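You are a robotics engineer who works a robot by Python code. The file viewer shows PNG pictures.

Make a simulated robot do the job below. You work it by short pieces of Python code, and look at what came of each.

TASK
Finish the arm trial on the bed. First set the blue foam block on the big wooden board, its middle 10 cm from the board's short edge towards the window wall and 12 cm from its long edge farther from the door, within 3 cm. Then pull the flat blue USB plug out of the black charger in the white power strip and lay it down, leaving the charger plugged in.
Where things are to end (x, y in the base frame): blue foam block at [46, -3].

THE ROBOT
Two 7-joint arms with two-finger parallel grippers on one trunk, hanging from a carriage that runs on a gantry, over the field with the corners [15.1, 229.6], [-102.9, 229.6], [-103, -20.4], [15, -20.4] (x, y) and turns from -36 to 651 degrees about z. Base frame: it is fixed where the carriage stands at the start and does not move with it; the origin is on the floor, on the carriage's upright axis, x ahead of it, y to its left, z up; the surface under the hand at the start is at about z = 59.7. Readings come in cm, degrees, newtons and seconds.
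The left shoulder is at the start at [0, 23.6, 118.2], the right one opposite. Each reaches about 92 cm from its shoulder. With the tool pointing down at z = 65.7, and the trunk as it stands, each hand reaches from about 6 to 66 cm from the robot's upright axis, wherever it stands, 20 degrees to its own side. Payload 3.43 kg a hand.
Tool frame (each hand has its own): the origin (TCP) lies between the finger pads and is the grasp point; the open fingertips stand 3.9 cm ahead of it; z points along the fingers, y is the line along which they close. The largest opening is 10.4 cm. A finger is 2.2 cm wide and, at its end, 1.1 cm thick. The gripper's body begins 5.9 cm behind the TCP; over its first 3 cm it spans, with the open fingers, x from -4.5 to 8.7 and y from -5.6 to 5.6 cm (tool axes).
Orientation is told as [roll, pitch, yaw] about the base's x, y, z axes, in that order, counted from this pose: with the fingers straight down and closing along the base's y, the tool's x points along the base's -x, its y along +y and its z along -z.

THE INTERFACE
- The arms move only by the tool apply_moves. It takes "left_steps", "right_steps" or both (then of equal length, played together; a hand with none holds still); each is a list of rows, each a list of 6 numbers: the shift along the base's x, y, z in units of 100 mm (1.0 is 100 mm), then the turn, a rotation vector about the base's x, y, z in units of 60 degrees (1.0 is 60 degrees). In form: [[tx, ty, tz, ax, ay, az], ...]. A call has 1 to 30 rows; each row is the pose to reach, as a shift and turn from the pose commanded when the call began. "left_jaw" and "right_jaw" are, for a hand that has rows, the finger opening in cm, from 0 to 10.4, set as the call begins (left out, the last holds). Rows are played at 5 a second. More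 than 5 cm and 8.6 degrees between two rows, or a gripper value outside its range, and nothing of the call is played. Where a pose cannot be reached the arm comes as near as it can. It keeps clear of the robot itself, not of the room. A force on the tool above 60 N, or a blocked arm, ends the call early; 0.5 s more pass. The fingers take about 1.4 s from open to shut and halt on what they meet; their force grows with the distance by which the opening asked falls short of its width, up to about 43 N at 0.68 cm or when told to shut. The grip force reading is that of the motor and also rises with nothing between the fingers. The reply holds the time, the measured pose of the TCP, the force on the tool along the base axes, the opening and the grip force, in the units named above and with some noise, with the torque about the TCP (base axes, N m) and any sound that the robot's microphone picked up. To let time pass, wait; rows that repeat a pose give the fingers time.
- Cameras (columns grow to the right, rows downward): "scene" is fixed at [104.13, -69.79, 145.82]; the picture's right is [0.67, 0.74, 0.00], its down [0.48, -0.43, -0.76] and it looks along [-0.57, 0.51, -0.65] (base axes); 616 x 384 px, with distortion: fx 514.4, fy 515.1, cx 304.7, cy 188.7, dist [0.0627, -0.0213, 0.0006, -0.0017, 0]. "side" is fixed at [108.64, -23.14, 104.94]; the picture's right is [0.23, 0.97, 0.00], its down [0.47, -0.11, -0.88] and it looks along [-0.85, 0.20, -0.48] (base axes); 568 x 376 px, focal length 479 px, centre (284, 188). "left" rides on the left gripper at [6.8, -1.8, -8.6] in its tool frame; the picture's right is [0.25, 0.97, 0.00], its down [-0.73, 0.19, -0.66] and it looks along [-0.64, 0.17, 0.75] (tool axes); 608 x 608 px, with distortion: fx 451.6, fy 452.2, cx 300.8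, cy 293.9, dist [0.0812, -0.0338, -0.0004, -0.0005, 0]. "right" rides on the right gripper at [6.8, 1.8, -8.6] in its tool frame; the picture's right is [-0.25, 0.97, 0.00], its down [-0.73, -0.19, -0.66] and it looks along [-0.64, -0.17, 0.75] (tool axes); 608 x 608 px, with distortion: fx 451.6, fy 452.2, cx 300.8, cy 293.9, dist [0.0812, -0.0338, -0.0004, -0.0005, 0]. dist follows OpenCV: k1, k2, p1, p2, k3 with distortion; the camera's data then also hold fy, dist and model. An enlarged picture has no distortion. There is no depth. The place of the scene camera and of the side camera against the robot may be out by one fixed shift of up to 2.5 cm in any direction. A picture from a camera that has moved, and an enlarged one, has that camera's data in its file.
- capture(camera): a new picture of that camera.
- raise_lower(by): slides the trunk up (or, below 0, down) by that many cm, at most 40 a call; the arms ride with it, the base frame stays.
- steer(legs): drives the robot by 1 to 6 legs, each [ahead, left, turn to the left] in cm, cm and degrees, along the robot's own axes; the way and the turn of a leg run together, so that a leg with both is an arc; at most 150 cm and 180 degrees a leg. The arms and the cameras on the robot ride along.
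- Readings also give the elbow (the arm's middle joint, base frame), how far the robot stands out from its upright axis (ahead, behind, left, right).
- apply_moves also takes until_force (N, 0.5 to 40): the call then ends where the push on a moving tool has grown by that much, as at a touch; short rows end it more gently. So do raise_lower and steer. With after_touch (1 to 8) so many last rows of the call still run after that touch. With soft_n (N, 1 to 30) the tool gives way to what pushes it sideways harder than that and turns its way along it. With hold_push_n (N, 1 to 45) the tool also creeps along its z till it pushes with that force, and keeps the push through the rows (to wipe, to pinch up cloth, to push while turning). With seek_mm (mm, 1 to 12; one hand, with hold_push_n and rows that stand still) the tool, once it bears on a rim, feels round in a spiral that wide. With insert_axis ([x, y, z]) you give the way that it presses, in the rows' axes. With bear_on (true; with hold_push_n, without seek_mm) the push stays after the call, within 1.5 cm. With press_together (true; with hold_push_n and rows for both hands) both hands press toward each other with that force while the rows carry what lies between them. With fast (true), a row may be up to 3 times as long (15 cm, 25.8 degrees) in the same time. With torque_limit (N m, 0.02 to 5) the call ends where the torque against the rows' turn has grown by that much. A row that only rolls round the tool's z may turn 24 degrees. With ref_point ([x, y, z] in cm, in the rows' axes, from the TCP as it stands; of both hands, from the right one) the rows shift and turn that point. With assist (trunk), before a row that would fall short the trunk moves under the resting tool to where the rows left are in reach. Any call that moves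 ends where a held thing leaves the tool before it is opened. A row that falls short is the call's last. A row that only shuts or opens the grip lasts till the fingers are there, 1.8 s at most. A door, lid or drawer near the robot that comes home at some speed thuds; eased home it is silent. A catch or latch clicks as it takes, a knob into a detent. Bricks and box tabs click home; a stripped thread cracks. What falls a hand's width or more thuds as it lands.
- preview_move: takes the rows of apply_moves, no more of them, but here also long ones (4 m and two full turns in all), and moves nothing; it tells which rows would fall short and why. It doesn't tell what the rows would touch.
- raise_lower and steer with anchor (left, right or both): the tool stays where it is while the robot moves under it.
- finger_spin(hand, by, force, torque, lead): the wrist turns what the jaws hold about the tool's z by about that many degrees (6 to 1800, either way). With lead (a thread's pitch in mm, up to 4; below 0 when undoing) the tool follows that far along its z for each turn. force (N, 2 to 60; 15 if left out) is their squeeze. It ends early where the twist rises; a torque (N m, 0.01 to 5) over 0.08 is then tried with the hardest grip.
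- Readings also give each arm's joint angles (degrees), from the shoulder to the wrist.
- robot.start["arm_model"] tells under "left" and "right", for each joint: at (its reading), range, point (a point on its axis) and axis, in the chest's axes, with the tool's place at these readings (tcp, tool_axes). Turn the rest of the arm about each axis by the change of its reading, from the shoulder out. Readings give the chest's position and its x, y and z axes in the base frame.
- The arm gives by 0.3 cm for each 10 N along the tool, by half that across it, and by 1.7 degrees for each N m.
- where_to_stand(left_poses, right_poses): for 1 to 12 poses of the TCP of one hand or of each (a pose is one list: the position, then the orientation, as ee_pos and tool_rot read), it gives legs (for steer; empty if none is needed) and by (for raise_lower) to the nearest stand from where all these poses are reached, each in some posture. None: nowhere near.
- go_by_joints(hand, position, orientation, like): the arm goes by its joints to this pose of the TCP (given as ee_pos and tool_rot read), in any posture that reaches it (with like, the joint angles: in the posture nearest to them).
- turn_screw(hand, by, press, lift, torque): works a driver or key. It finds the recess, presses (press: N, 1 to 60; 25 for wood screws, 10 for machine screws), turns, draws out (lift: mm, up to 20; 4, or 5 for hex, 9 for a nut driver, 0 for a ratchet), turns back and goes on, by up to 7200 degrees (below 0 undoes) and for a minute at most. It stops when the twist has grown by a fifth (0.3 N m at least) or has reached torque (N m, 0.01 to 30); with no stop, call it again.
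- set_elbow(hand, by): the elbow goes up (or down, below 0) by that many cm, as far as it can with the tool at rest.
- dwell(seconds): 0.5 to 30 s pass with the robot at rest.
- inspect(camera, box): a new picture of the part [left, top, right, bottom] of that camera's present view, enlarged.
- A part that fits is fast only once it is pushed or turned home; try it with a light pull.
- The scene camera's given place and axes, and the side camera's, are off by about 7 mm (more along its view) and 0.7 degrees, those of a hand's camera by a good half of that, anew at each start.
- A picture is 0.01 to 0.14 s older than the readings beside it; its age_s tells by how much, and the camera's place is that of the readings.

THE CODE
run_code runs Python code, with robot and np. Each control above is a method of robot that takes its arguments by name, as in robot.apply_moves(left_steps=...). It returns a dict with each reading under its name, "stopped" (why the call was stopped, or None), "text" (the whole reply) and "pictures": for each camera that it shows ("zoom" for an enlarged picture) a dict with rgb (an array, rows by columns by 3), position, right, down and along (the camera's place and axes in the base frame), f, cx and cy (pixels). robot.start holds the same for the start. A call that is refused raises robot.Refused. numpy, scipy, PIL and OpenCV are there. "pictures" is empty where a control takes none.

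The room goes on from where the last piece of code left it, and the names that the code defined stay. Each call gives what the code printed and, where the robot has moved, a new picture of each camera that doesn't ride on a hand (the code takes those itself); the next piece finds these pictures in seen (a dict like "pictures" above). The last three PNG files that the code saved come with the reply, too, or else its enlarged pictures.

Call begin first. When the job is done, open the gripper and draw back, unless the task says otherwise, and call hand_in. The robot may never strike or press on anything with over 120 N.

Request:
begin()

```text
The code runs in /workdir/runs/start0.
t: 0.0
left_ee_pos: [47.08, 7.31, 89.29]
left_tool_rot: [0.0, 0.1, 0.1]
left_force: [-0.8, -0.2, 0.0]
left_torque: [-0.01, 0.02, 0.02]
left_finger_gap: 10.42
left_gripper_force: 0.0
left_joint angles: [-19.0, -2.9, 59.9, 61.1, 105.8, 163.9, 124.8]
left_elbow: [14.05, 18.86, 96.29]
right_ee_pos: [32.95, -23.11, 87.86]
right_tool_rot: [0.0, 0.0, 0.1]
right_force: [-0.1, 0.0, -0.6]
right_torque: [0.01, 0.02, 0.01]
right_finger_gap: 10.4
right_gripper_force: 0.0
right_joint angles: [-0.7, -50.2, 75.9, 92.4, 105.8, 163.9, 106.6]
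right_elbow: [-2.05, -23.49, 94.88]
trunk travel left (down, up): [-27.5, 36.5]
robot x, y, heading: [0.28, -0.37, -0.0]
stands out: [53.4, 19.8, 32.6, 30.8]
chest position: [0.05, -0.12, 118.19]
chest axes: [[1.0, 0.0, 0.0], [0.0, 1.0, 0.0], [0.0, 0.0, 1.0]]
at 0 s; pictures: scene, side
```

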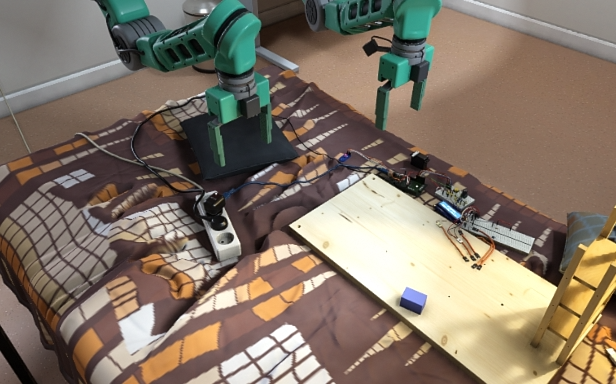

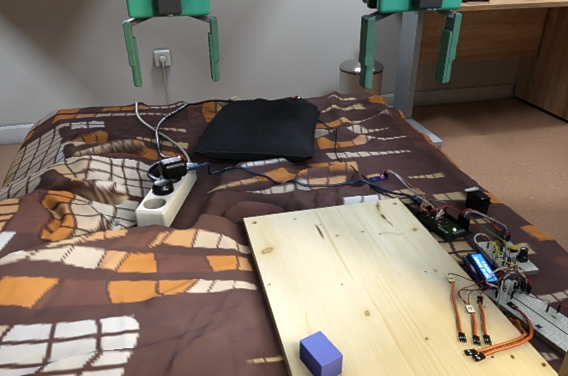

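```python
from PIL import Image
import cv2, json
print(robot.start.keys())
for k,v in robot.start['pictures'].items():
    print(k,{a:b for a,b in v.items() if a!='rgb'})
def save(p,name,scale=1):
    im=Image.fromarray(np.asarray(p['rgb']).astype(np.uint8))
    if scale!=1: im=im.resize((int(im.width*scale),int(im.height*scale)),Image.LANCZOS)
    im.save(name)
L=robot.capture(camera='left'); R=robot.capture(camera='right')
print(L['text'])
pl=L['pictures']['left']; pr=R['pictures']['right']
print({a:b for a,b in pl.items() if a!='rgb'})
save(pl,'l.png',1.5); save(pr,'r.png',1.5)
z=robot.inspect(camera='scene',box=[170,160,290,280]); save(z['pictures']['zoom'],'z.png')
print(z['text'])
```

```text
dict_keys(['stopped', 'text', 't', 'left_ee_pos', 'left_tool_rot', 'left_force', 'left_torque', 'left_finger_gap', 'left_gripper_force', 'left_joint angles', 'left_elbow', 'right_ee_pos', 'right_tool_rot', 'right_force', 'right_torque', 'right_finger_gap', 'right_gripper_force', 'right_joint angles', 'right_elbow', 'trunk travel left (down, up)', 'robot x, y, heading', 'stands out', 'chest position', 'chest axes', 'pictures', 'arm_model'])
scene {'position': array([104.13, -69.79, 145.82]), 'right': array([0.6675, 0.7446, 0.    ]), 'down': array([ 0.4822, -0.4323, -0.762 ]), 'along': array([-0.5674,  0.5087, -0.6476]), 'f': 514.4, 'cx': 304.7, 'cy': 188.7, 'fy': 515.1, 'dist': array([ 0.0627, -0.0213,  0.0006, -0.0017,  0.    ]), 'model': 'radial', 'age_s': 0.044}
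right {'position': array([ 26.03, -21.48,  96.56]), 'right': array([0.2517, 0.9678, 0.0015]), 'down': array([ 0.7294, -0.1907,  0.657 ]), 'along': array([ 0.6361, -0.1642, -0.7539]), 'f': 451.6, 'cx': 300.8, 'cy': 293.9, 'fy': 452.2, 'dist': array([ 0.0812, -0.0338, -0.0004, -0.0005,  0.    ]), 'model': 'radial', 'age_s': 0.037}
left {'position': array([40.22,  5.56, 97.87]), 'right': array([-0.2543,  0.9671, -0.001 ]), 'down': array([0.7297, 0.1926, 0.656 ]), 'along': array([ 0.6347,  0.1662, -0.7546]), 'f': 451.6, 'cx': 300.8, 'cy': 293.9, 'fy': 452.2, 'dist': array([ 0.0812, -0.0338, -0.0004, -0.0005,  0.    ]), 'model': 'radial', 'age_s': 0.027}
side {'position': array([108.64, -23.14, 104.94]), 'right': array([0.2316, 0.9728, 0.    ]), 'down': array([ 0.4676, -0.1113, -0.8769]), 'along': array([-0.853 ,  0.2031, -0.4807]), 'f': 478.8, 'cx': 284.0, 'cy': 188.0, 'age_s': 0.032}
taken
{'position': array([40.22,  5.56, 97.87]), 'right': array([-0.2543,  0.9671, -0.001 ]), 'down': array([0.7297, 0.1926, 0.656 ]), 'along': array([ 0.6347,  0.1662, -0.7546]), 'f': 451.6, 'cx': 300.8, 'cy': 293.9, 'fy': 452.2, 'dist': array([ 0.0812, -0.0338, -0.0004, -0.0005,  0.    ]), 'model': 'radial', 'age_s': 0.027}
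3.22 times; it has an f, cx and cy of its own
at 0 s; pictures: l.png, r.png, z.png
```

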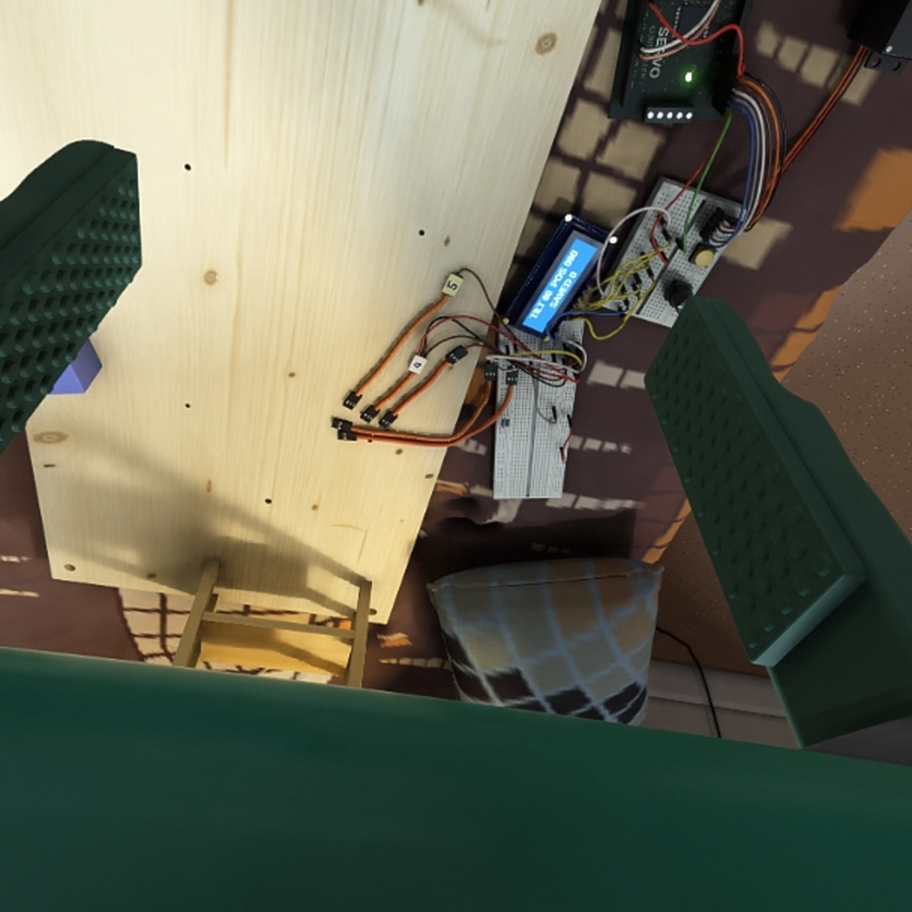

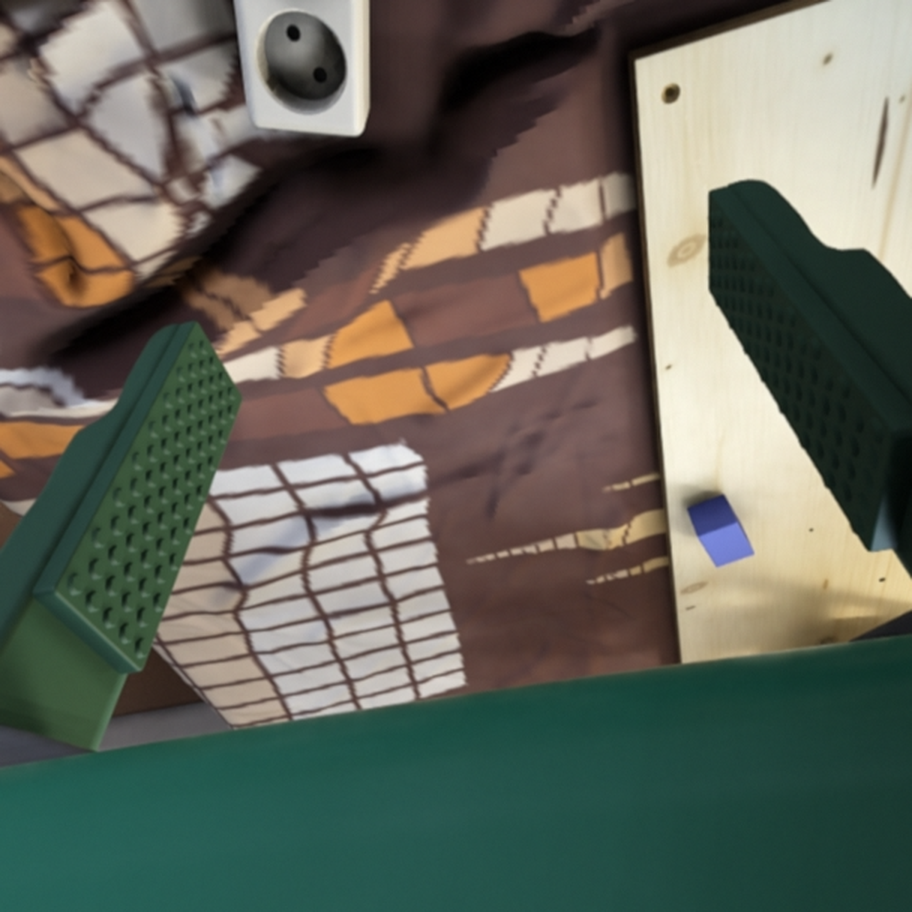

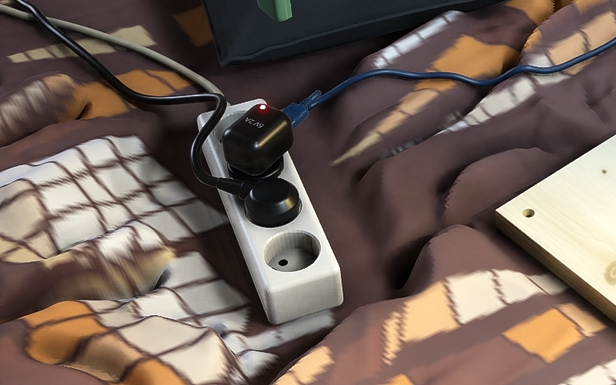

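```python
from scipy.spatial.transform import Rotation as Rot
def ray(p,u,v):
    fx=p['f']; fy=p.get('fy',fx)
    if 'dist' in p and p['dist'] is not None:
        K=np.array([[fx,0,p['cx']],[0,fy,p['cy']],[0,0,1.]])
        x,y=cv2.undistortPoints(np.array([[[u,v]]],float),K,np.array(p['dist'],float))[0,0]
    else: x,y=(u-p['cx'])/fx,(v-p['cy'])/fy
    d=np.array(p['right'])*x+np.array(p['down'])*y+np.array(p['along'])
    return np.array(p['position'],float),d/np.linalg.norm(d)
def onz(p,u,v,z):
    o,d=ray(p,u,v); return o+d*(z-o[2])/d[2]
def tri(*obs):
    A=np.zeros((3,3));b=np.zeros(3);rs=[]
    for p,u,v in obs:
        o,d=ray(p,u,v);M=np.eye(3)-np.outer(d,d);A+=M;b+=M@o;rs.append((o,M))
    X=np.linalg.solve(A,b)
    return X.round(2),[round(float(np.linalg.norm(M@(X-o))),2) for o,M in rs]
def proj(p,X):
    X=np.atleast_2d(np.array(X,float))-np.array(p['position'])
    x=X@p['right'];y=X@p['down'];z=X@p['along'];x=x/z;y=y/z
    if 'dist' in p and p['dist'] is not None:
        k1,k2,p1,p2,k3=p['dist'];r2=x*x+y*y;s=1+k1*r2+k2*r2*r2+k3*r2**3
        x,y=x*s+2*p1*x*y+p2*(r2+2*x*x),y*s+p1*(r2+2*y*y)+2*p2*x*y
    return np.stack([x*p['f']+p['cx'],y*p.get('fy',p['f'])+p['cy']],1)
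S=robot.start['pictures']['scene'];D=robot.start['pictures']['side']
print('board corner near',tri((S,289,225.5),(D,243.5,218),(pr,636/1.5,59/1.5)))
print('board corner far',tri((S,371,174),(D,398,198)))
z1=robot.inspect(camera='side',box=[130,140,230,230])['pictures']['zoom']; save(z1,'z1.png',1.5)
z2=robot.inspect(camera='side',box=[270,300,370,376])['pictures']['zoom']; save(z2,'z2.png')
z3=robot.inspect(camera='scene',box=[365,265,465,335])['pictures']['zoom']; save(z3,'z3.png')
for q in (z1,z2,z3): print(q['rgb'].shape,{a:b for a,b in q.items() if a!='rgb'})
```

```text
board corner near (array([ 36.22, -14.  ,  59.17]), [0.38, 0.64, 0.83])
board corner far (array([34.11, 17.59, 57.54]), [0.26, 0.26])
(376, 568, 3) {'position': array([108.64, -23.14, 104.94]), 'right': array([0.2316, 0.9728, 0.    ]), 'down': array([ 0.4676, -0.1113, -0.8769]), 'along': array([-0.853 ,  0.2031, -0.4807]), 'f': 2000.5, 'cx': 718.5, 'cy': 200.5, 'age_s': 0.032}
(376, 568, 3) {'position': array([108.64, -23.14, 104.94]), 'right': array([0.2316, 0.9728, 0.    ]), 'down': array([ 0.4676, -0.1113, -0.8769]), 'along': array([-0.853 ,  0.2031, -0.4807]), 'f': 2369.0, 'cx': 105.9, 'cy': -554.1, 'age_s': 0.032}
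(385, 616, 3) {'position': array([104.13, -69.79, 145.82]), 'right': array([0.6675, 0.7446, 0.    ]), 'down': array([ 0.4822, -0.4323, -0.762 ]), 'along': array([-0.5674,  0.5087, -0.6476]), 'f': 2848.4, 'cx': -299.7, 'cy': -419.3, 'age_s': 0.044}
at 0 s; pictures: z1.png, z2.png, z3.png
```

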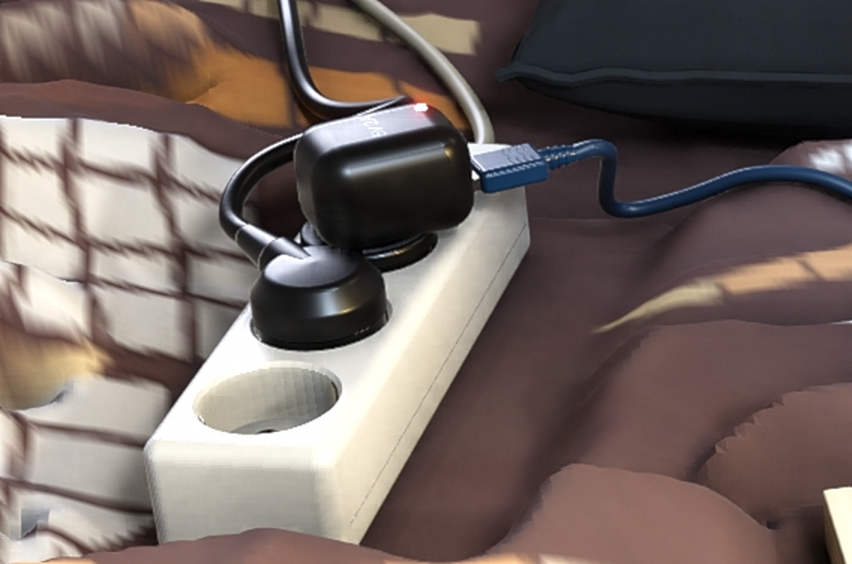

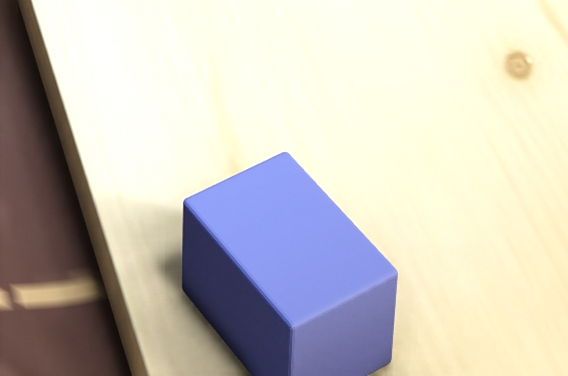

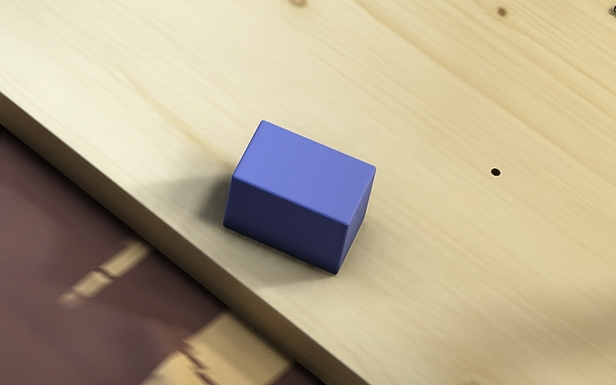

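```python
a=[(184,201),(287,151),(398,272),(291,329)];b=[(233,176),(263,120),(376,167),(348,225)]
for i in range(4):
    print(tri((z2,*a[i]),(z3,*b[i])), onz(z2,*a[i],62.7).round(1), onz(z3,*b[i],62.7).round(1))
print('bottom A',tri((z2,183,287),(z3,224,226)))
for (u,v) in [(688,509),(723,494),(753,553),(717,566),(700,534),(738,520)]:
    print(onz(pr,u/1.5,v/1.5,62.7).round(1))
print('board R cam',[onz(pr,u/1.5,v/1.5,59.7).round(1) for u,v in [(636,59),(681,660),(830,0)]])
print('board L cam',[onz(pl,u/1.5,v/1.5,59.7).round(1) for u,v in [(52,578),(388,623),(600,0),(27,430)]])
print('board S',[onz(S,u,v,59.7).round(1) for u,v in [(289,225.5),(371,174),(492,383),(555,285)]])
print('board D',[onz(D,u,v,59.7).round(1) for u,v in [(243.5,218),(398,198),(291,375),(552,375)]])
z0=z['pictures']['zoom']
print('LED',tri((z0,262,106),(z1,421/1.5,107/1.5)))
print('plug rear',tri((z0,309,106),(z1,545/1.5,163/1.5)))
print('free socket',tri((z0,292,251),(z1,268/1.5,397/1.5),(pr,302/1.5,61/1.5)))
```

```text
(array([ 68.45, -11.54,  61.27]), [0.17, 0.17]) [ 69.9 -12.   62.7] [ 68.9 -12.3  62.7]
(array([67.46, -8.62, 61.22]), [0.14, 0.14]) [69.  -9.2 62.7] [68.  -9.5 62.7]
(array([71.63, -7.17, 61.13]), [0.16, 0.16]) [73.1 -7.9 62.7] [72.1 -8.2 62.7]
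(array([ 72.65, -10.12,  61.2 ]), [0.2, 0.2]) [ 74.1 -10.7  62.7] [ 73.1 -11.   62.7]
bottom A (array([ 68.48, -11.53,  58.32]), [0.16, 0.16])
[ 65.2 -14.   62.7]
[ 64.2 -11.6  62.7]
[71.4 -9.5 62.7]
[ 72.3 -12.1  62.7]
[ 68.2 -13.2  62.7]
[ 67.3 -10.6  62.7]
board R cam [array([ 36.1, -14.9,  59.7]), array([ 90.5, -14.8,  59.7]), array([36. , -6.4, 59.7])]
board L cam [array([ 96.7, -15.9,  59.7]), array([96.4, 14. , 59.7]), array([44.1, 13.8, 59.7]), array([ 79.1, -15.8,  59.7])]
board S [array([ 36.2, -14. ,  59.7]), array([36. , 15.1, 59.7]), array([ 90.4, -12.8,  59.7]), array([86.9, 16.2, 59.7])]
board D [array([ 37.4, -13.5,  59.7]), array([37.2, 16.1, 59.7]), array([ 72. , -13.6,  59.7]), array([78.9, 15.6, 59.7])]
LED (array([ 20.41, -23.31,  64.97]), [0.12, 0.12])
plug rear (array([ 20.78, -19.58,  62.89]), [0.25, 0.25])
free socket (array([ 31.77, -29.04,  61.94]), [0.28, 0.66, 0.75])
at 0 s; pictures: none, as the robot has not moved
```

```python
R0=np.diag([-1.,1,-1])
def rpy2R(r): return Rot.from_euler('xyz',r,degrees=True).as_matrix()@R0
def R2rpy(Rm): return Rot.from_matrix(Rm@R0.T).as_euler('xyz',degrees=True)
st=dict(robot.start)
def upd(r,show=True):
    global st
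    st.update({k:v for k,v in r.items() if k not in('pictures',)})
    if show:
        print('t',r.get('t'),'stopped',r.get('stopped'))
        for h in('left','right'):
            if h+'_ee_pos' in r: print(' ',h,np.round(r[h+'_ee_pos'],2),np.round(r[h+'_tool_rot'],1),'F',np.round(r[h+'_force'],1),'T',np.round(r[h+'_torque'],2),'gap',r[h+'_finger_gap'],'gf',r[h+'_gripper_force'],'elb',np.round(r[h+'_elbow']))
        for l in r['text'].split('\n'):
            if not l.startswith(('left_','right_','t:','trunk travel','stands out','chest axes','chest pos','robot x')): print('  |',l)
    return r
def mkrows(h,pos=None,rpy=None,step=2.5,astep=6,n=None):
    p0=np.array(st[h+'_ee_pos'],float);Ra=rpy2R(st[h+'_tool_rot'])
    dp=np.zeros(3) if pos is None else np.array(pos,float)-p0
    rv=np.zeros(3) if rpy is None else Rot.from_matrix(rpy2R(rpy)@Ra.T).as_rotvec(degrees=True)
    if n is None: n=int(max(1,np.ceil(np.linalg.norm(dp)/step),np.ceil(np.linalg.norm(rv)/astep)))
    return [list(np.r_[dp/10,rv/60]*(i+1)/n) for i in range(n)]
def move(h,pos=None,rpy=None,jaw=None,step=2.5,astep=6,hold=1,show=True,**kw):
    rows=mkrows(h,pos,rpy,step,astep)
    if len(rows)>30-hold: rows=mkrows(h,pos,rpy,n=30-hold)
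    rows+= [rows[-1]]*hold
    a={h+'_steps':rows}
    if jaw is not None: a[h+'_jaw']=jaw
    return upd(robot.apply_moves(**a,**kw),show)
def rel(h,d,rv=(0,0,0),n=None,jaw=None,hold=0,step=1.0,show=True,**kw):
    d=np.array(d,float);rv=np.array(rv,float)
    if n is None: n=int(max(1,np.ceil(np.linalg.norm(d)/step),np.ceil(np.linalg.norm(rv)/5)))
    rows=[list(np.r_[d/10,rv/60]*(i+1)/n) for i in range(n)]
    rows+=[rows[-1]]*hold
    a={h+'_steps':rows}
    if jaw is not None: a[h+'_jaw']=jaw
    return upd(robot.apply_moves(**a,**kw),show)
def prev(h,pos,rpy):
    r=robot.preview_move(**{h+'_steps':mkrows(h,pos,rpy,step=5,astep=8)}); print(r['text']); return r
def cap(c,name=None,scale=1.5):
    p=robot.capture(camera=c)['pictures'][c]
    if name: save(p,name,scale)
    return p
def zoom(c,box,name=None,scale=1.5):
    p=robot.inspect(camera=c,box=[int(round(x)) for x in box])['pictures']['zoom']
    if name: save(p,name,scale)
    return p
print(robot.where_to_stand(right_poses=[[70,-10.5,63.8,0,0,19],[70,-10.5,75,0,0,19],[46,-3,63.8,0,0,19]])['text'])
print(robot.where_to_stand(left_poses=[[70,-10.5,63.8,0,0,19],[70,-10.5,75,0,0,19],[46,-3,63.8,0,0,19]])['text'])
print(robot.start['arm_model'])
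```

```text
legs: [[14.71, 7.5, 0.0]]
by: -20.0
legs: [[14.71, -7.5, 0.0], [0.0, 0.0, -15.0]]
by: -20.0
{'left': {'at': [-19.02, -2.95, 59.9, 61.09, 105.82, 163.86, 124.84], 'range': [[-107.0, 107.0], [-66.0, 124.0], [-26.0, 95.0], [2.0, 147.0], [-164.0, 164.0], [-164.0, 164.0], [-172.0, 172.0]], 'point': [[0.0, 23.59, 10.28], [0.0, 23.59, 0.0], [-0.79, 23.86, -16.15], [13.96, 18.78, -21.82], [25.69, 14.74, -19.47], [47.06, 7.37, -7.43], [47.06, 7.37, -14.43]], 'axis': [[0.0, 0.0, 1.0], [-0.3258, -0.9454, 0.0], [-0.3258, -0.9454, 0.0], [-0.3258, -0.9454, 0.0], [-0.8344, 0.2876, -0.4701], [-0.7107, 0.4947, 0.5002], [0.0, 0.0, 1.0]], 'slides': [False, False, False, False, False, False, False], 'tcp': [47.06, 7.37, -28.87], 'tool_axes': [[-1.0, 0.0, 0.0], [0.0, 1.0, 0.0], [0.0, 0.0, -1.0]]}, 'right': {'at': [-0.71, -50.19, 75.88, 92.37, 105.83, 163.86, 106.55], 'range': [[-107.0, 107.0], [-66.0, 124.0], [-26.0, 95.0], [2.0, 147.0], [-164.0, 164.0], [-164.0, 164.0], [-172.0, 172.0]], 'point': [[0.0, -23.59, 10.28], [0.0, -23.59, 0.0], [-12.42, -23.75, -10.35], [-2.03, -23.62, -23.3], [10.37, -23.46, -20.94], [32.97, -23.18, -8.89], [32.97, -23.18, -15.89]], 'axis': [[0.0, 0.0, -1.0], [0.0125, -0.9999, 0.0], [0.0125, -0.9999, 0.0], [0.0125, -0.9999, 0.0], [0.8824, 0.011, 0.4703], [0.8302, 0.2467, -0.4999], [0.0002, 0.0002, -1.0]], 'slides': [False, False, False, False, False, False, False], 'tcp': [32.97, -23.18, -30.34], 'tool_axes': [[-1.0, 0.0002, -0.0002], [0.0002, 1.0, 0.0002], [0.0002, 0.0002, -1.0]]}}
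at 0 s; pictures: scene, side
```

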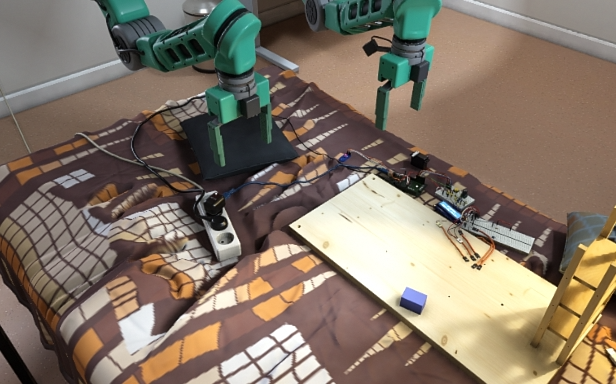

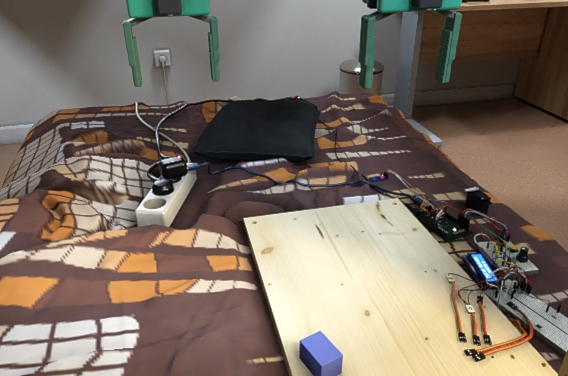

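```python
move('left',[40,24,97],[0,0,0])
upd(robot.steer(legs=[[14,3,0]]))
print(st['robot x, y, heading'],st['chest position'])
prev('right',[70,-10.5,75],[0,0,19])
prev('right',[70,-10.5,63.8],[0,0,19])
```

```text
t 1.6 stopped None
  left [42.78 17.37 93.89] [-0.1  0.1  0.1] F [-0.1 -0.9  0.4] T [ 0.01  0.   -0.02] gap 10.42 gf 0.0 elb [  8.  22. 101.]
  right [ 32.98 -23.13  87.87] [0.  0.  0.1] F [0.  0.4 0.3] T [0.   0.01 0.03] gap 10.4 gf 0.1 elb [ -2. -23.  95.]
  | left hand out of reach, approached as far as the arm can: row 5 (row 5: joint 3, 6 at its end (1 is at the shoulder); short by 0.5 cm and 0.0 degrees)
  | left joints allow a turn about the tool's z of: [280.0, -50.0]
t 3.2 stopped None
  left [57.   20.36 94.02] [0.  0.1 0.1] F [-0.1 -0.3  0.6] T [0.01 0.02 0.02] gap 10.42 gf 0.2 elb [ 22.  25. 101.]
  right [ 47.18 -20.21  87.88] [ 0.  -0.1  0.1] F [-0.7  0.  -0.3] T [-0.04  0.02 -0.03] gap 10.4 gf 0.0 elb [ 12. -21.  95.]
[14.14, 2.86, 0.2] [14.1, 2.9, 117.97]
every row is in reach
every row is in reach
at 3 s; pictures: scene, side
```

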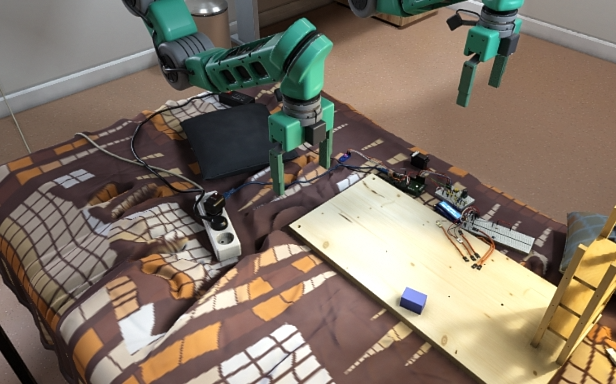

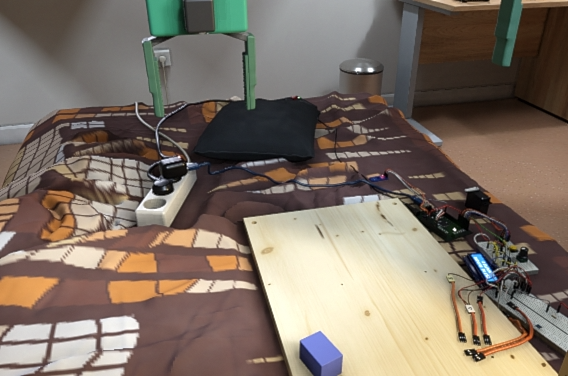

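```python
move('right',[62,-12,78],[0,0,19],jaw=7)
p1=cap('right','r1.png')
move('right',[69.5,-10.7,72],[0,0,19])
p2=cap('right','r2.png')
```

```text
t 5.4 stopped None
  left [56.96 20.36 93.98] [0.  0.1 0.1] F [-0.5 -0.5 -1.3] T [ 0.01  0.01 -0.01] gap 10.42 gf 0.0 elb [ 22.  26. 101.]
  right [ 61.84 -11.87  77.92] [ 0.   0.1 18.7] F [0.8 0.1 0.1] T [-0.02 -0.02 -0.03] gap 7.02 gf 0.1 elb [ 25. -19.  93.]
  | right joints allow a turn about the tool's z of: [50.0, -300.0]
t 7.1 stopped None
  left [56.99 20.36 94.  ] [0.  0.1 0.1] F [ 0.4  0.3 -0.2] T [0.   0.01 0.01] gap 10.42 gf 0.1 elb [ 22.  26. 101.]
  right [ 69.56 -10.78  72.11] [ 0.   0.  19.3] F [-0.5  0.1  1. ] T [ 0.02 -0.03  0.  ] gap 7.02 gf 0.1 elb [ 32. -17.  94.]
  | right joints allow a turn about the tool's z of: [40.0, -310.0]
at 7 s; pictures: scene, side, r1.png, r2.png
```

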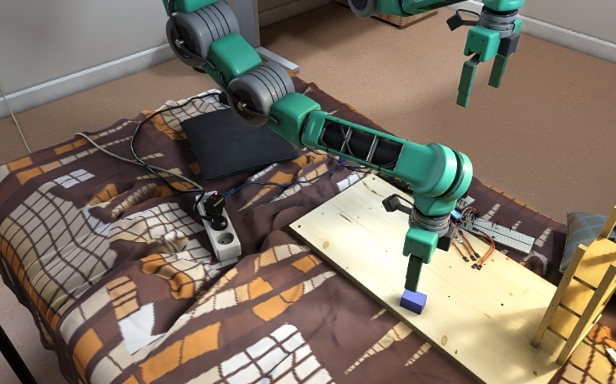

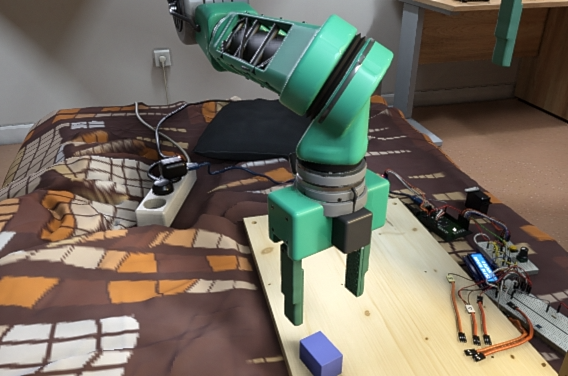

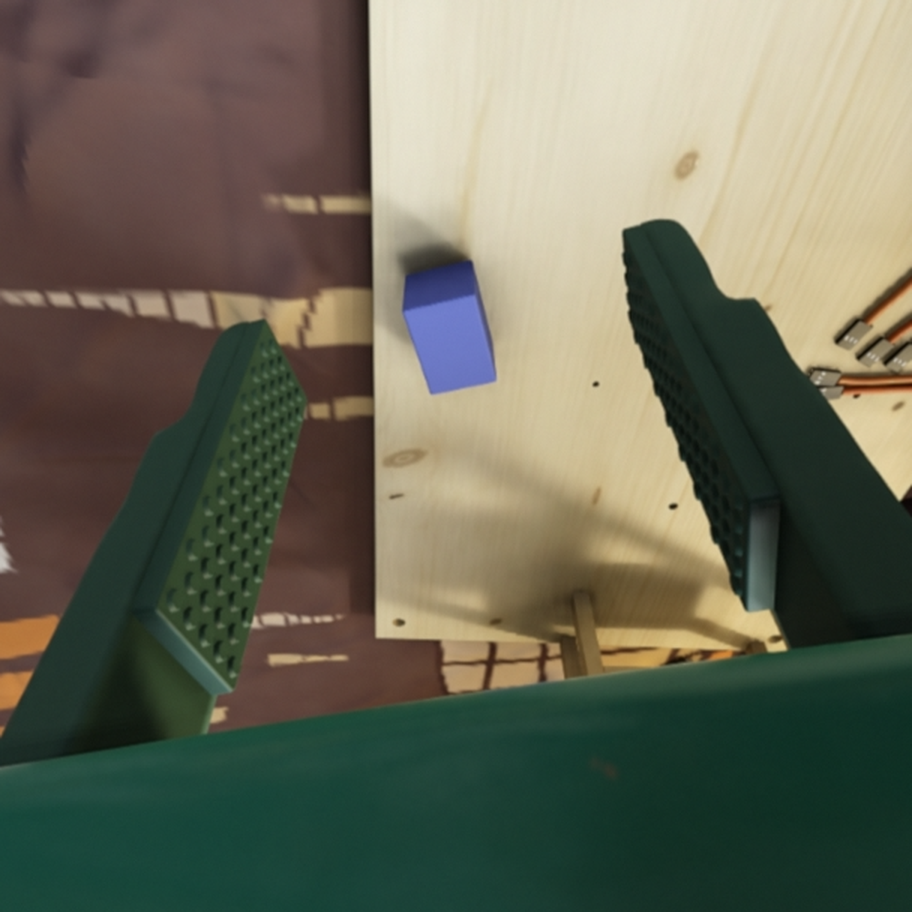

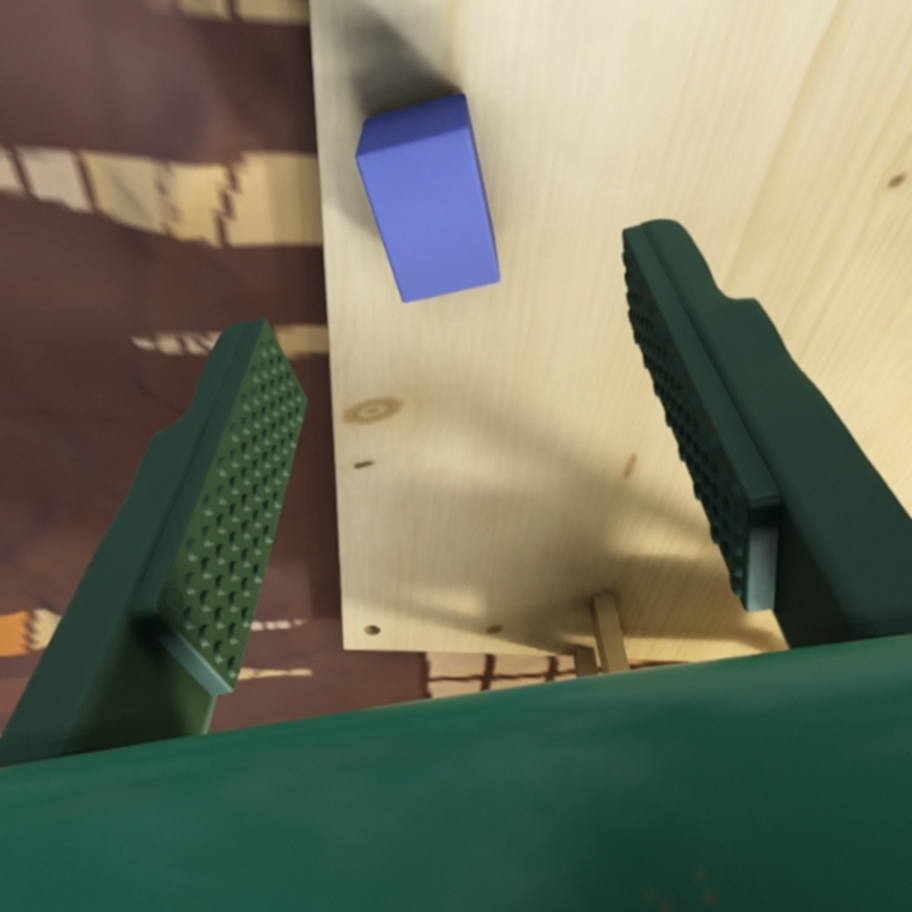

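```python
c1=[(403,312),(478,293),(496,380),(431,394)];c2=[(357,156),(470,126),(500,281),(403,302)]
P=[]
for i in range(4):
    X,e=tri((p1,c1[i][0]/1.5,c1[i][1]/1.5),(p2,c2[i][0]/1.5,c2[i][1]/1.5));P.append(X);print(X,e)
P=np.array(P);print(P.mean(0))
print(tri((p1,404/1.5,458/1.5),(p2,373/1.5,410/1.5)))
print(tri((p1,472/1.5,261/1.5),(p2,464/1.5,94/1.5)))
print(tri((p1,376/1.5,638/1.5),(p2,343/1.5,649/1.5)))
for p,c in((p1,c1),(p2,c2)):
    Q=np.array([onz(p,u/1.5,v/1.5,62.7) for u,v in c]);print(Q.round(2),Q.mean(0).round(2))
```

```text
[ 68.31 -13.26  63.66] [0.08, 0.08]
[ 67.47 -10.51  63.4 ] [0.01, 0.01]
[71.32 -9.34 63.59] [0.04, 0.04]
[ 72.14 -12.    63.7 ] [0.05, 0.05]
[ 69.81   -11.2775  63.5875]
(array([ 78.25, -13.09,  61.08]), [0.09, 0.09])
(array([ 67.47, -10.65,  60.78]), [0.03, 0.03])
(array([ 96.97, -14.72,  59.43]), [0.09, 0.09])
[[ 68.91 -13.37  62.7 ]
 [ 67.85 -10.46  62.7 ]
 [ 71.95  -9.26  62.7 ]
 [ 72.91 -12.04  62.7 ]] [ 70.41 -11.28  62.7 ]
[[ 68.62 -13.29  62.7 ]
 [ 67.67 -10.47  62.7 ]
 [ 71.78  -9.19  62.7 ]
 [ 72.69 -11.99  62.7 ]] [ 70.19 -11.23  62.7 ]
at 7 s; pictures: none, as the robot has not moved
```

```python
move('right',[70.1,-11.15,67],[0,0,17.5],jaw=6)
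move('right',[70.1,-11.15,64.3],[0,0,17.5],step=0.5,until_force=3)
p3=cap('right','r1.png')
zz=zoom('side',[250,270,400,376],'z1.png')
```

```text
t 8.1 stopped None
  left [56.99 20.36 94.  ] [0.  0.1 0.1] F [ 0.2 -0.2 -0.3] T [-0.01  0.    0.  ] gap 10.42 gf 0.0 elb [ 22.  26. 101.]
  right [ 69.9  -11.23  66.98] [ 0.   0.2 17.5] F [-0.4 -0.4  0.8] T [ 0.    0.03 -0.02] gap 6.0 gf 0.0 elb [ 33. -17.  94.]
  | right joints allow a turn about the tool's z of: [30.0, -310.0]
t 10.0 stopped None
  left [56.98 20.36 93.99] [0.  0.1 0.1] F [-0.9 -0.1 -0.3] T [ 0.02  0.02 -0.02] gap 10.42 gf 0.0 elb [ 22.  26. 101.]
  right [ 70.19 -11.03  64.25] [ 0.1  0.1 17.6] F [-0.7  0.1 -0.7] T [ 0.02 -0.02  0.04] gap 6.0 gf 0.1 elb [ 34. -18.  94.]
  | right joints allow a turn about the tool's z of: [30.0, -320.0]
at 10 s; pictures: scene, side, r1.png, z1.png
```

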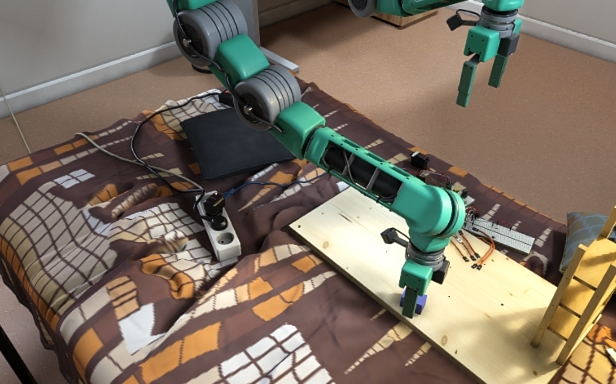

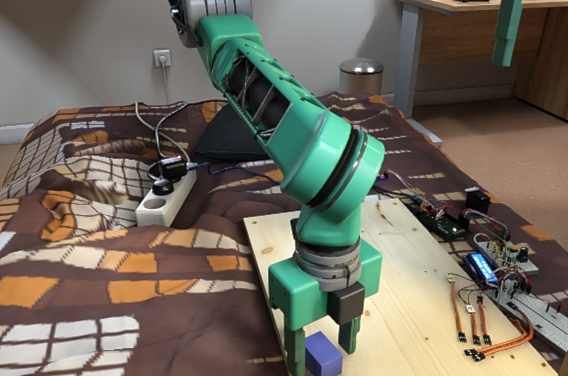

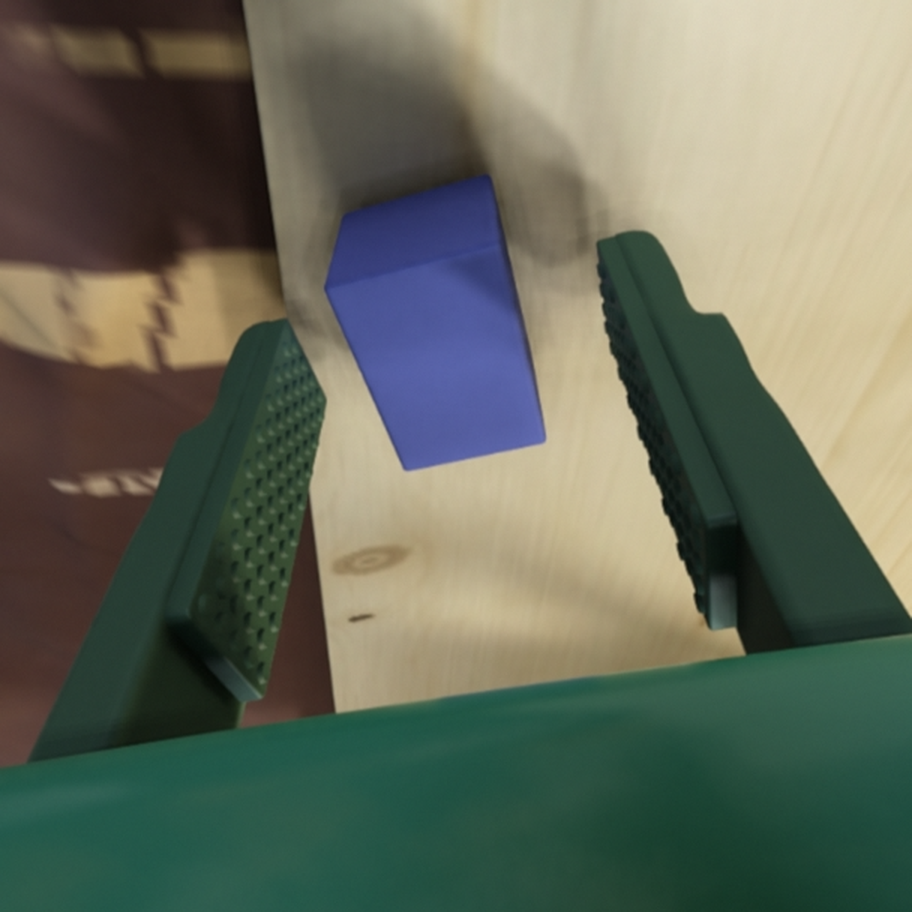

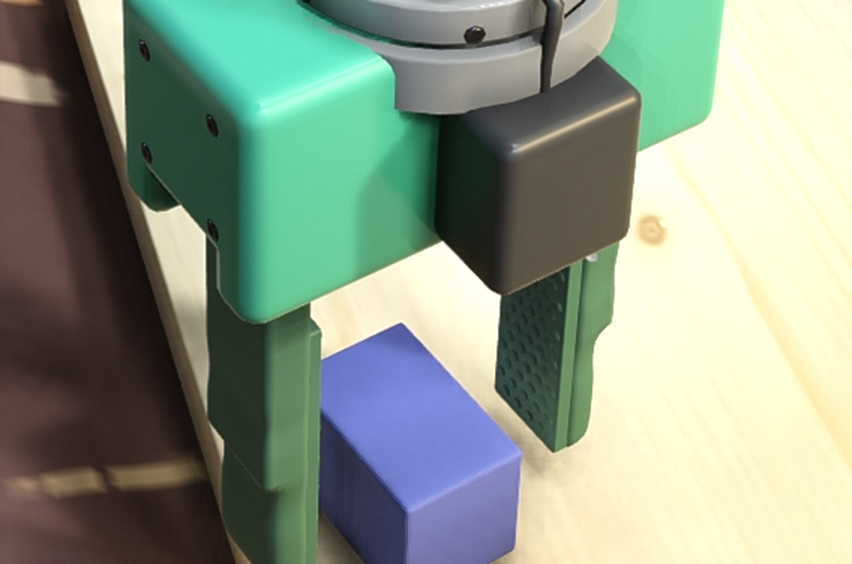

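```python
rel('right',[0,-0.1,0],n=1,jaw=3.4,hold=3)
rel('right',[0,0,0],n=1,jaw=2.75,hold=4)
p3=cap('right','r1.png')
```

```text
t 11.6 stopped None
  left [56.99 20.37 93.99] [0.  0.1 0.1] F [-0.1 -0.8  0.2] T [ 0.01  0.   -0.03] gap 10.42 gf 0.1 elb [ 22.  26. 101.]
  right [ 70.09 -11.32  64.2 ] [ 0.3 -0.4 17.6] F [ 0.6 -0.1  0.2] T [ 0.02 -0.01 -0.01] gap 3.4 gf 0.1 elb [ 34. -18.  94.]
  | right joints allow a turn about the tool's z of: [30.0, -320.0]
t 13.2 stopped None
  left [56.98 20.36 93.99] [0.  0.1 0.1] F [0.7 0.1 0.4] T [-0.02 -0.06 -0.03] gap 10.42 gf 0.1 elb [ 22.  26. 101.]
  right [ 70.09 -11.32  64.2 ] [ 0.2 -0.4 17.6] F [ 0.2  0.2 -0.4] T [-0.01 -0.03 -0.02] gap 2.76 gf 1.3 elb [ 34. -18.  94.]
  | right joints allow a turn about the tool's z of: [30.0, -320.0]
at 13 s; pictures: scene, side, r1.png
```

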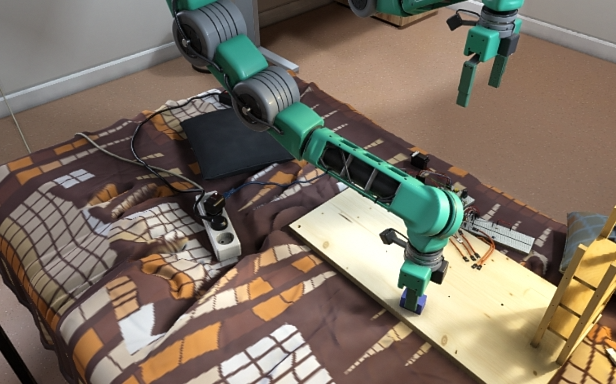

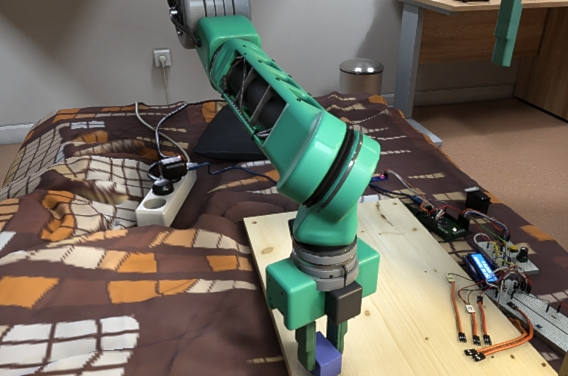

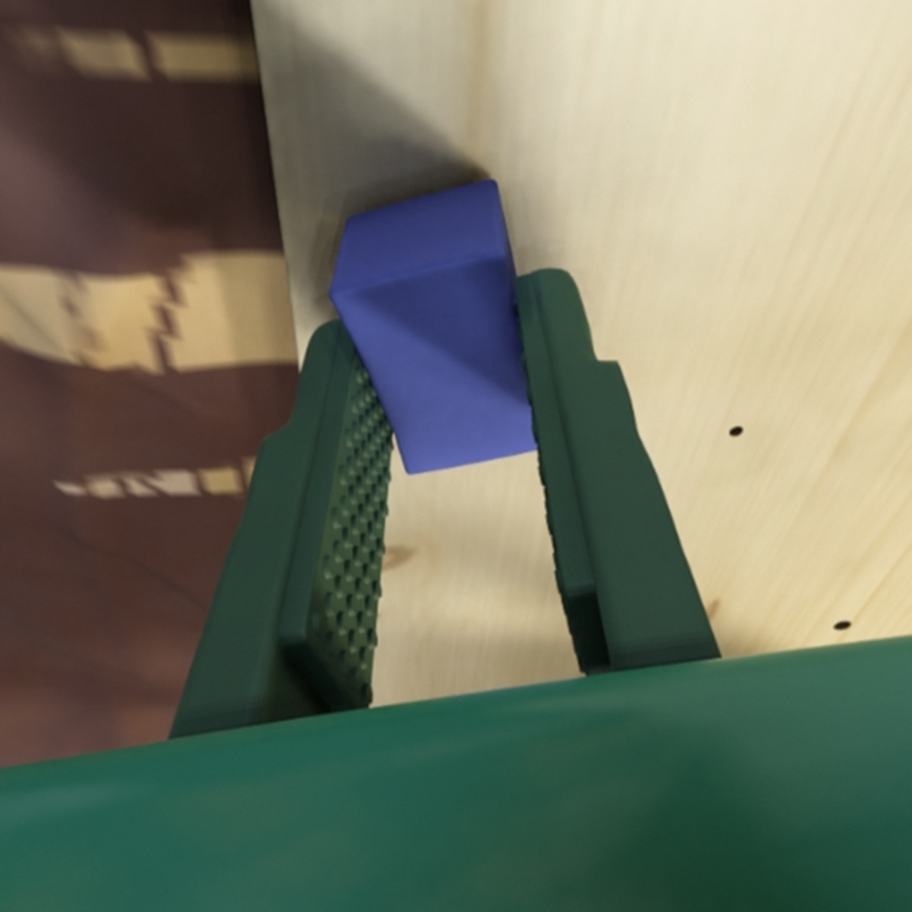

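```python
rel('right',[0,0,0],n=1,jaw=2.4,hold=4)
rel('right',[0,0,4],step=1,hold=1)
p3=cap('right','r1.png')
```

```text
t 14.8 stopped None
  left [56.98 20.36 93.99] [0.  0.1 0.1] F [ 0.3  0.  -0.3] T [ 0.01  0.02 -0.06] gap 10.42 gf 0.0 elb [ 22.  26. 101.]
  right [ 70.09 -11.32  64.2 ] [ 0.2 -0.4 17.6] F [-0.3  1.3 -0.5] T [-0.02  0.03  0.02] gap 2.29 gf 2.7 elb [ 34. -18.  94.]
  | right joints allow a turn about the tool's z of: [30.0, -320.0]
t 16.2 stopped None
  left [56.99 20.37 94.  ] [0.  0.1 0.1] F [-0.2  0.2  0.5] T [-0.01  0.03  0.05] gap 10.42 gf 0.0 elb [ 22.  26. 101.]
  right [ 70.19 -11.14  68.29] [ 0.2 -0.4 17.6] F [ 0.1 -0.7  0.9] T [ 0.02 -0.02  0.02] gap 2.29 gf 2.4 elb [ 33. -17.  94.]
  | right joints allow a turn about the tool's z of: [30.0, -310.0]
at 16 s; pictures: scene, side, r1.png
```

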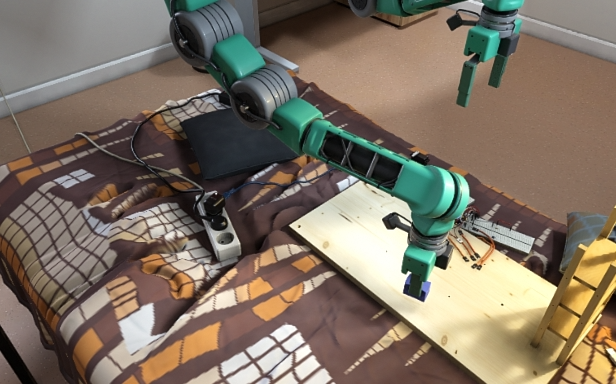

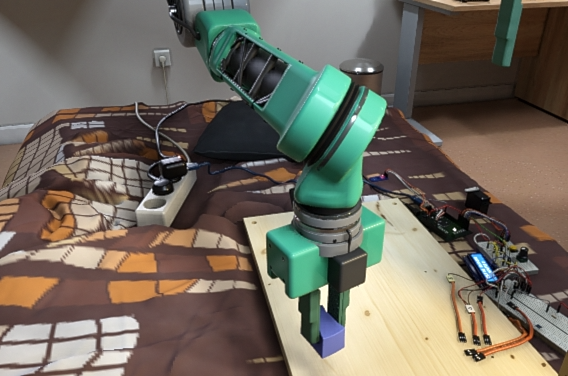

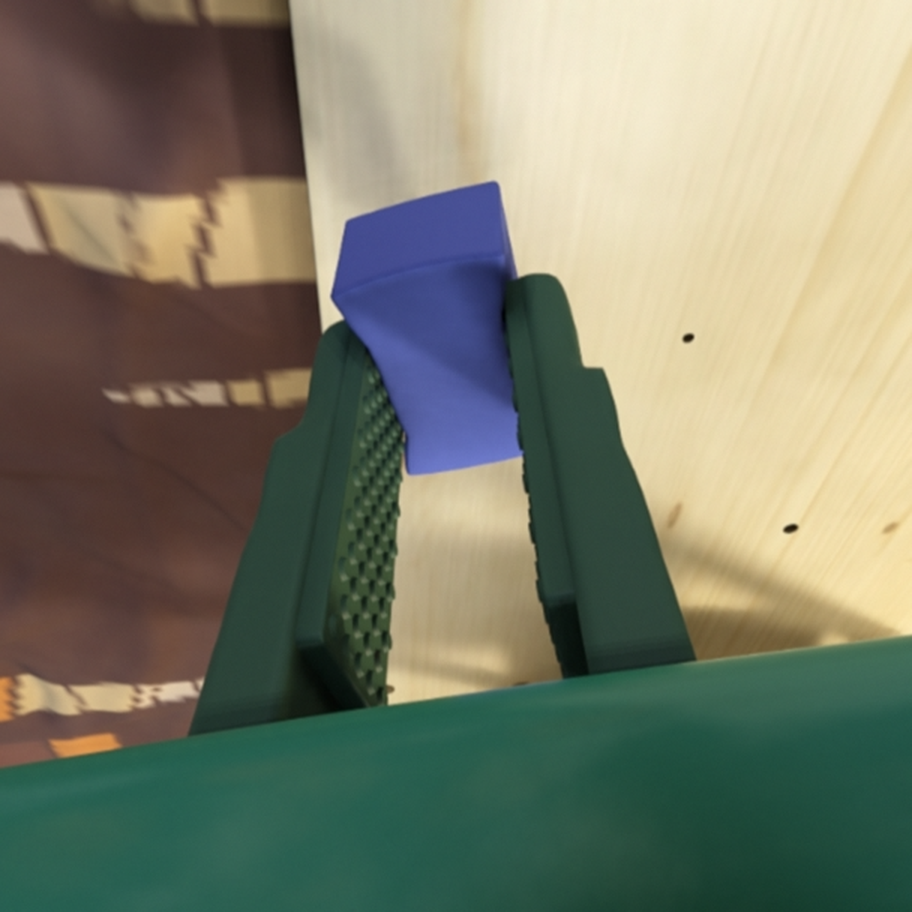

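```python
prev('right',[46,-3,68.3],[0,0,17.6])
move('right',[46,-3,68.3],[0,0,17.6],step=1.5)
p3=cap('right','r1.png')
```

```text
every row is in reach
t 20.3 stopped None
  left [57.01 20.37 94.  ] [0.  0.1 0.1] F [-0.3  0.3 -0.5] T [ 0.03 -0.01  0.  ] gap 10.42 gf 0.0 elb [ 22.  26. 101.]
  right [46.02 -3.04 68.16] [-0.1 -0.1 17.5] F [ 0.4 -0.1  0. ] T [0.03 0.   0.04] gap 2.29 gf 2.7 elb [ 13. -22.  89.]
  | right joints allow a turn about the tool's z of: [20.0, -330.0]
at 20 s; pictures: scene, side, r1.png
```

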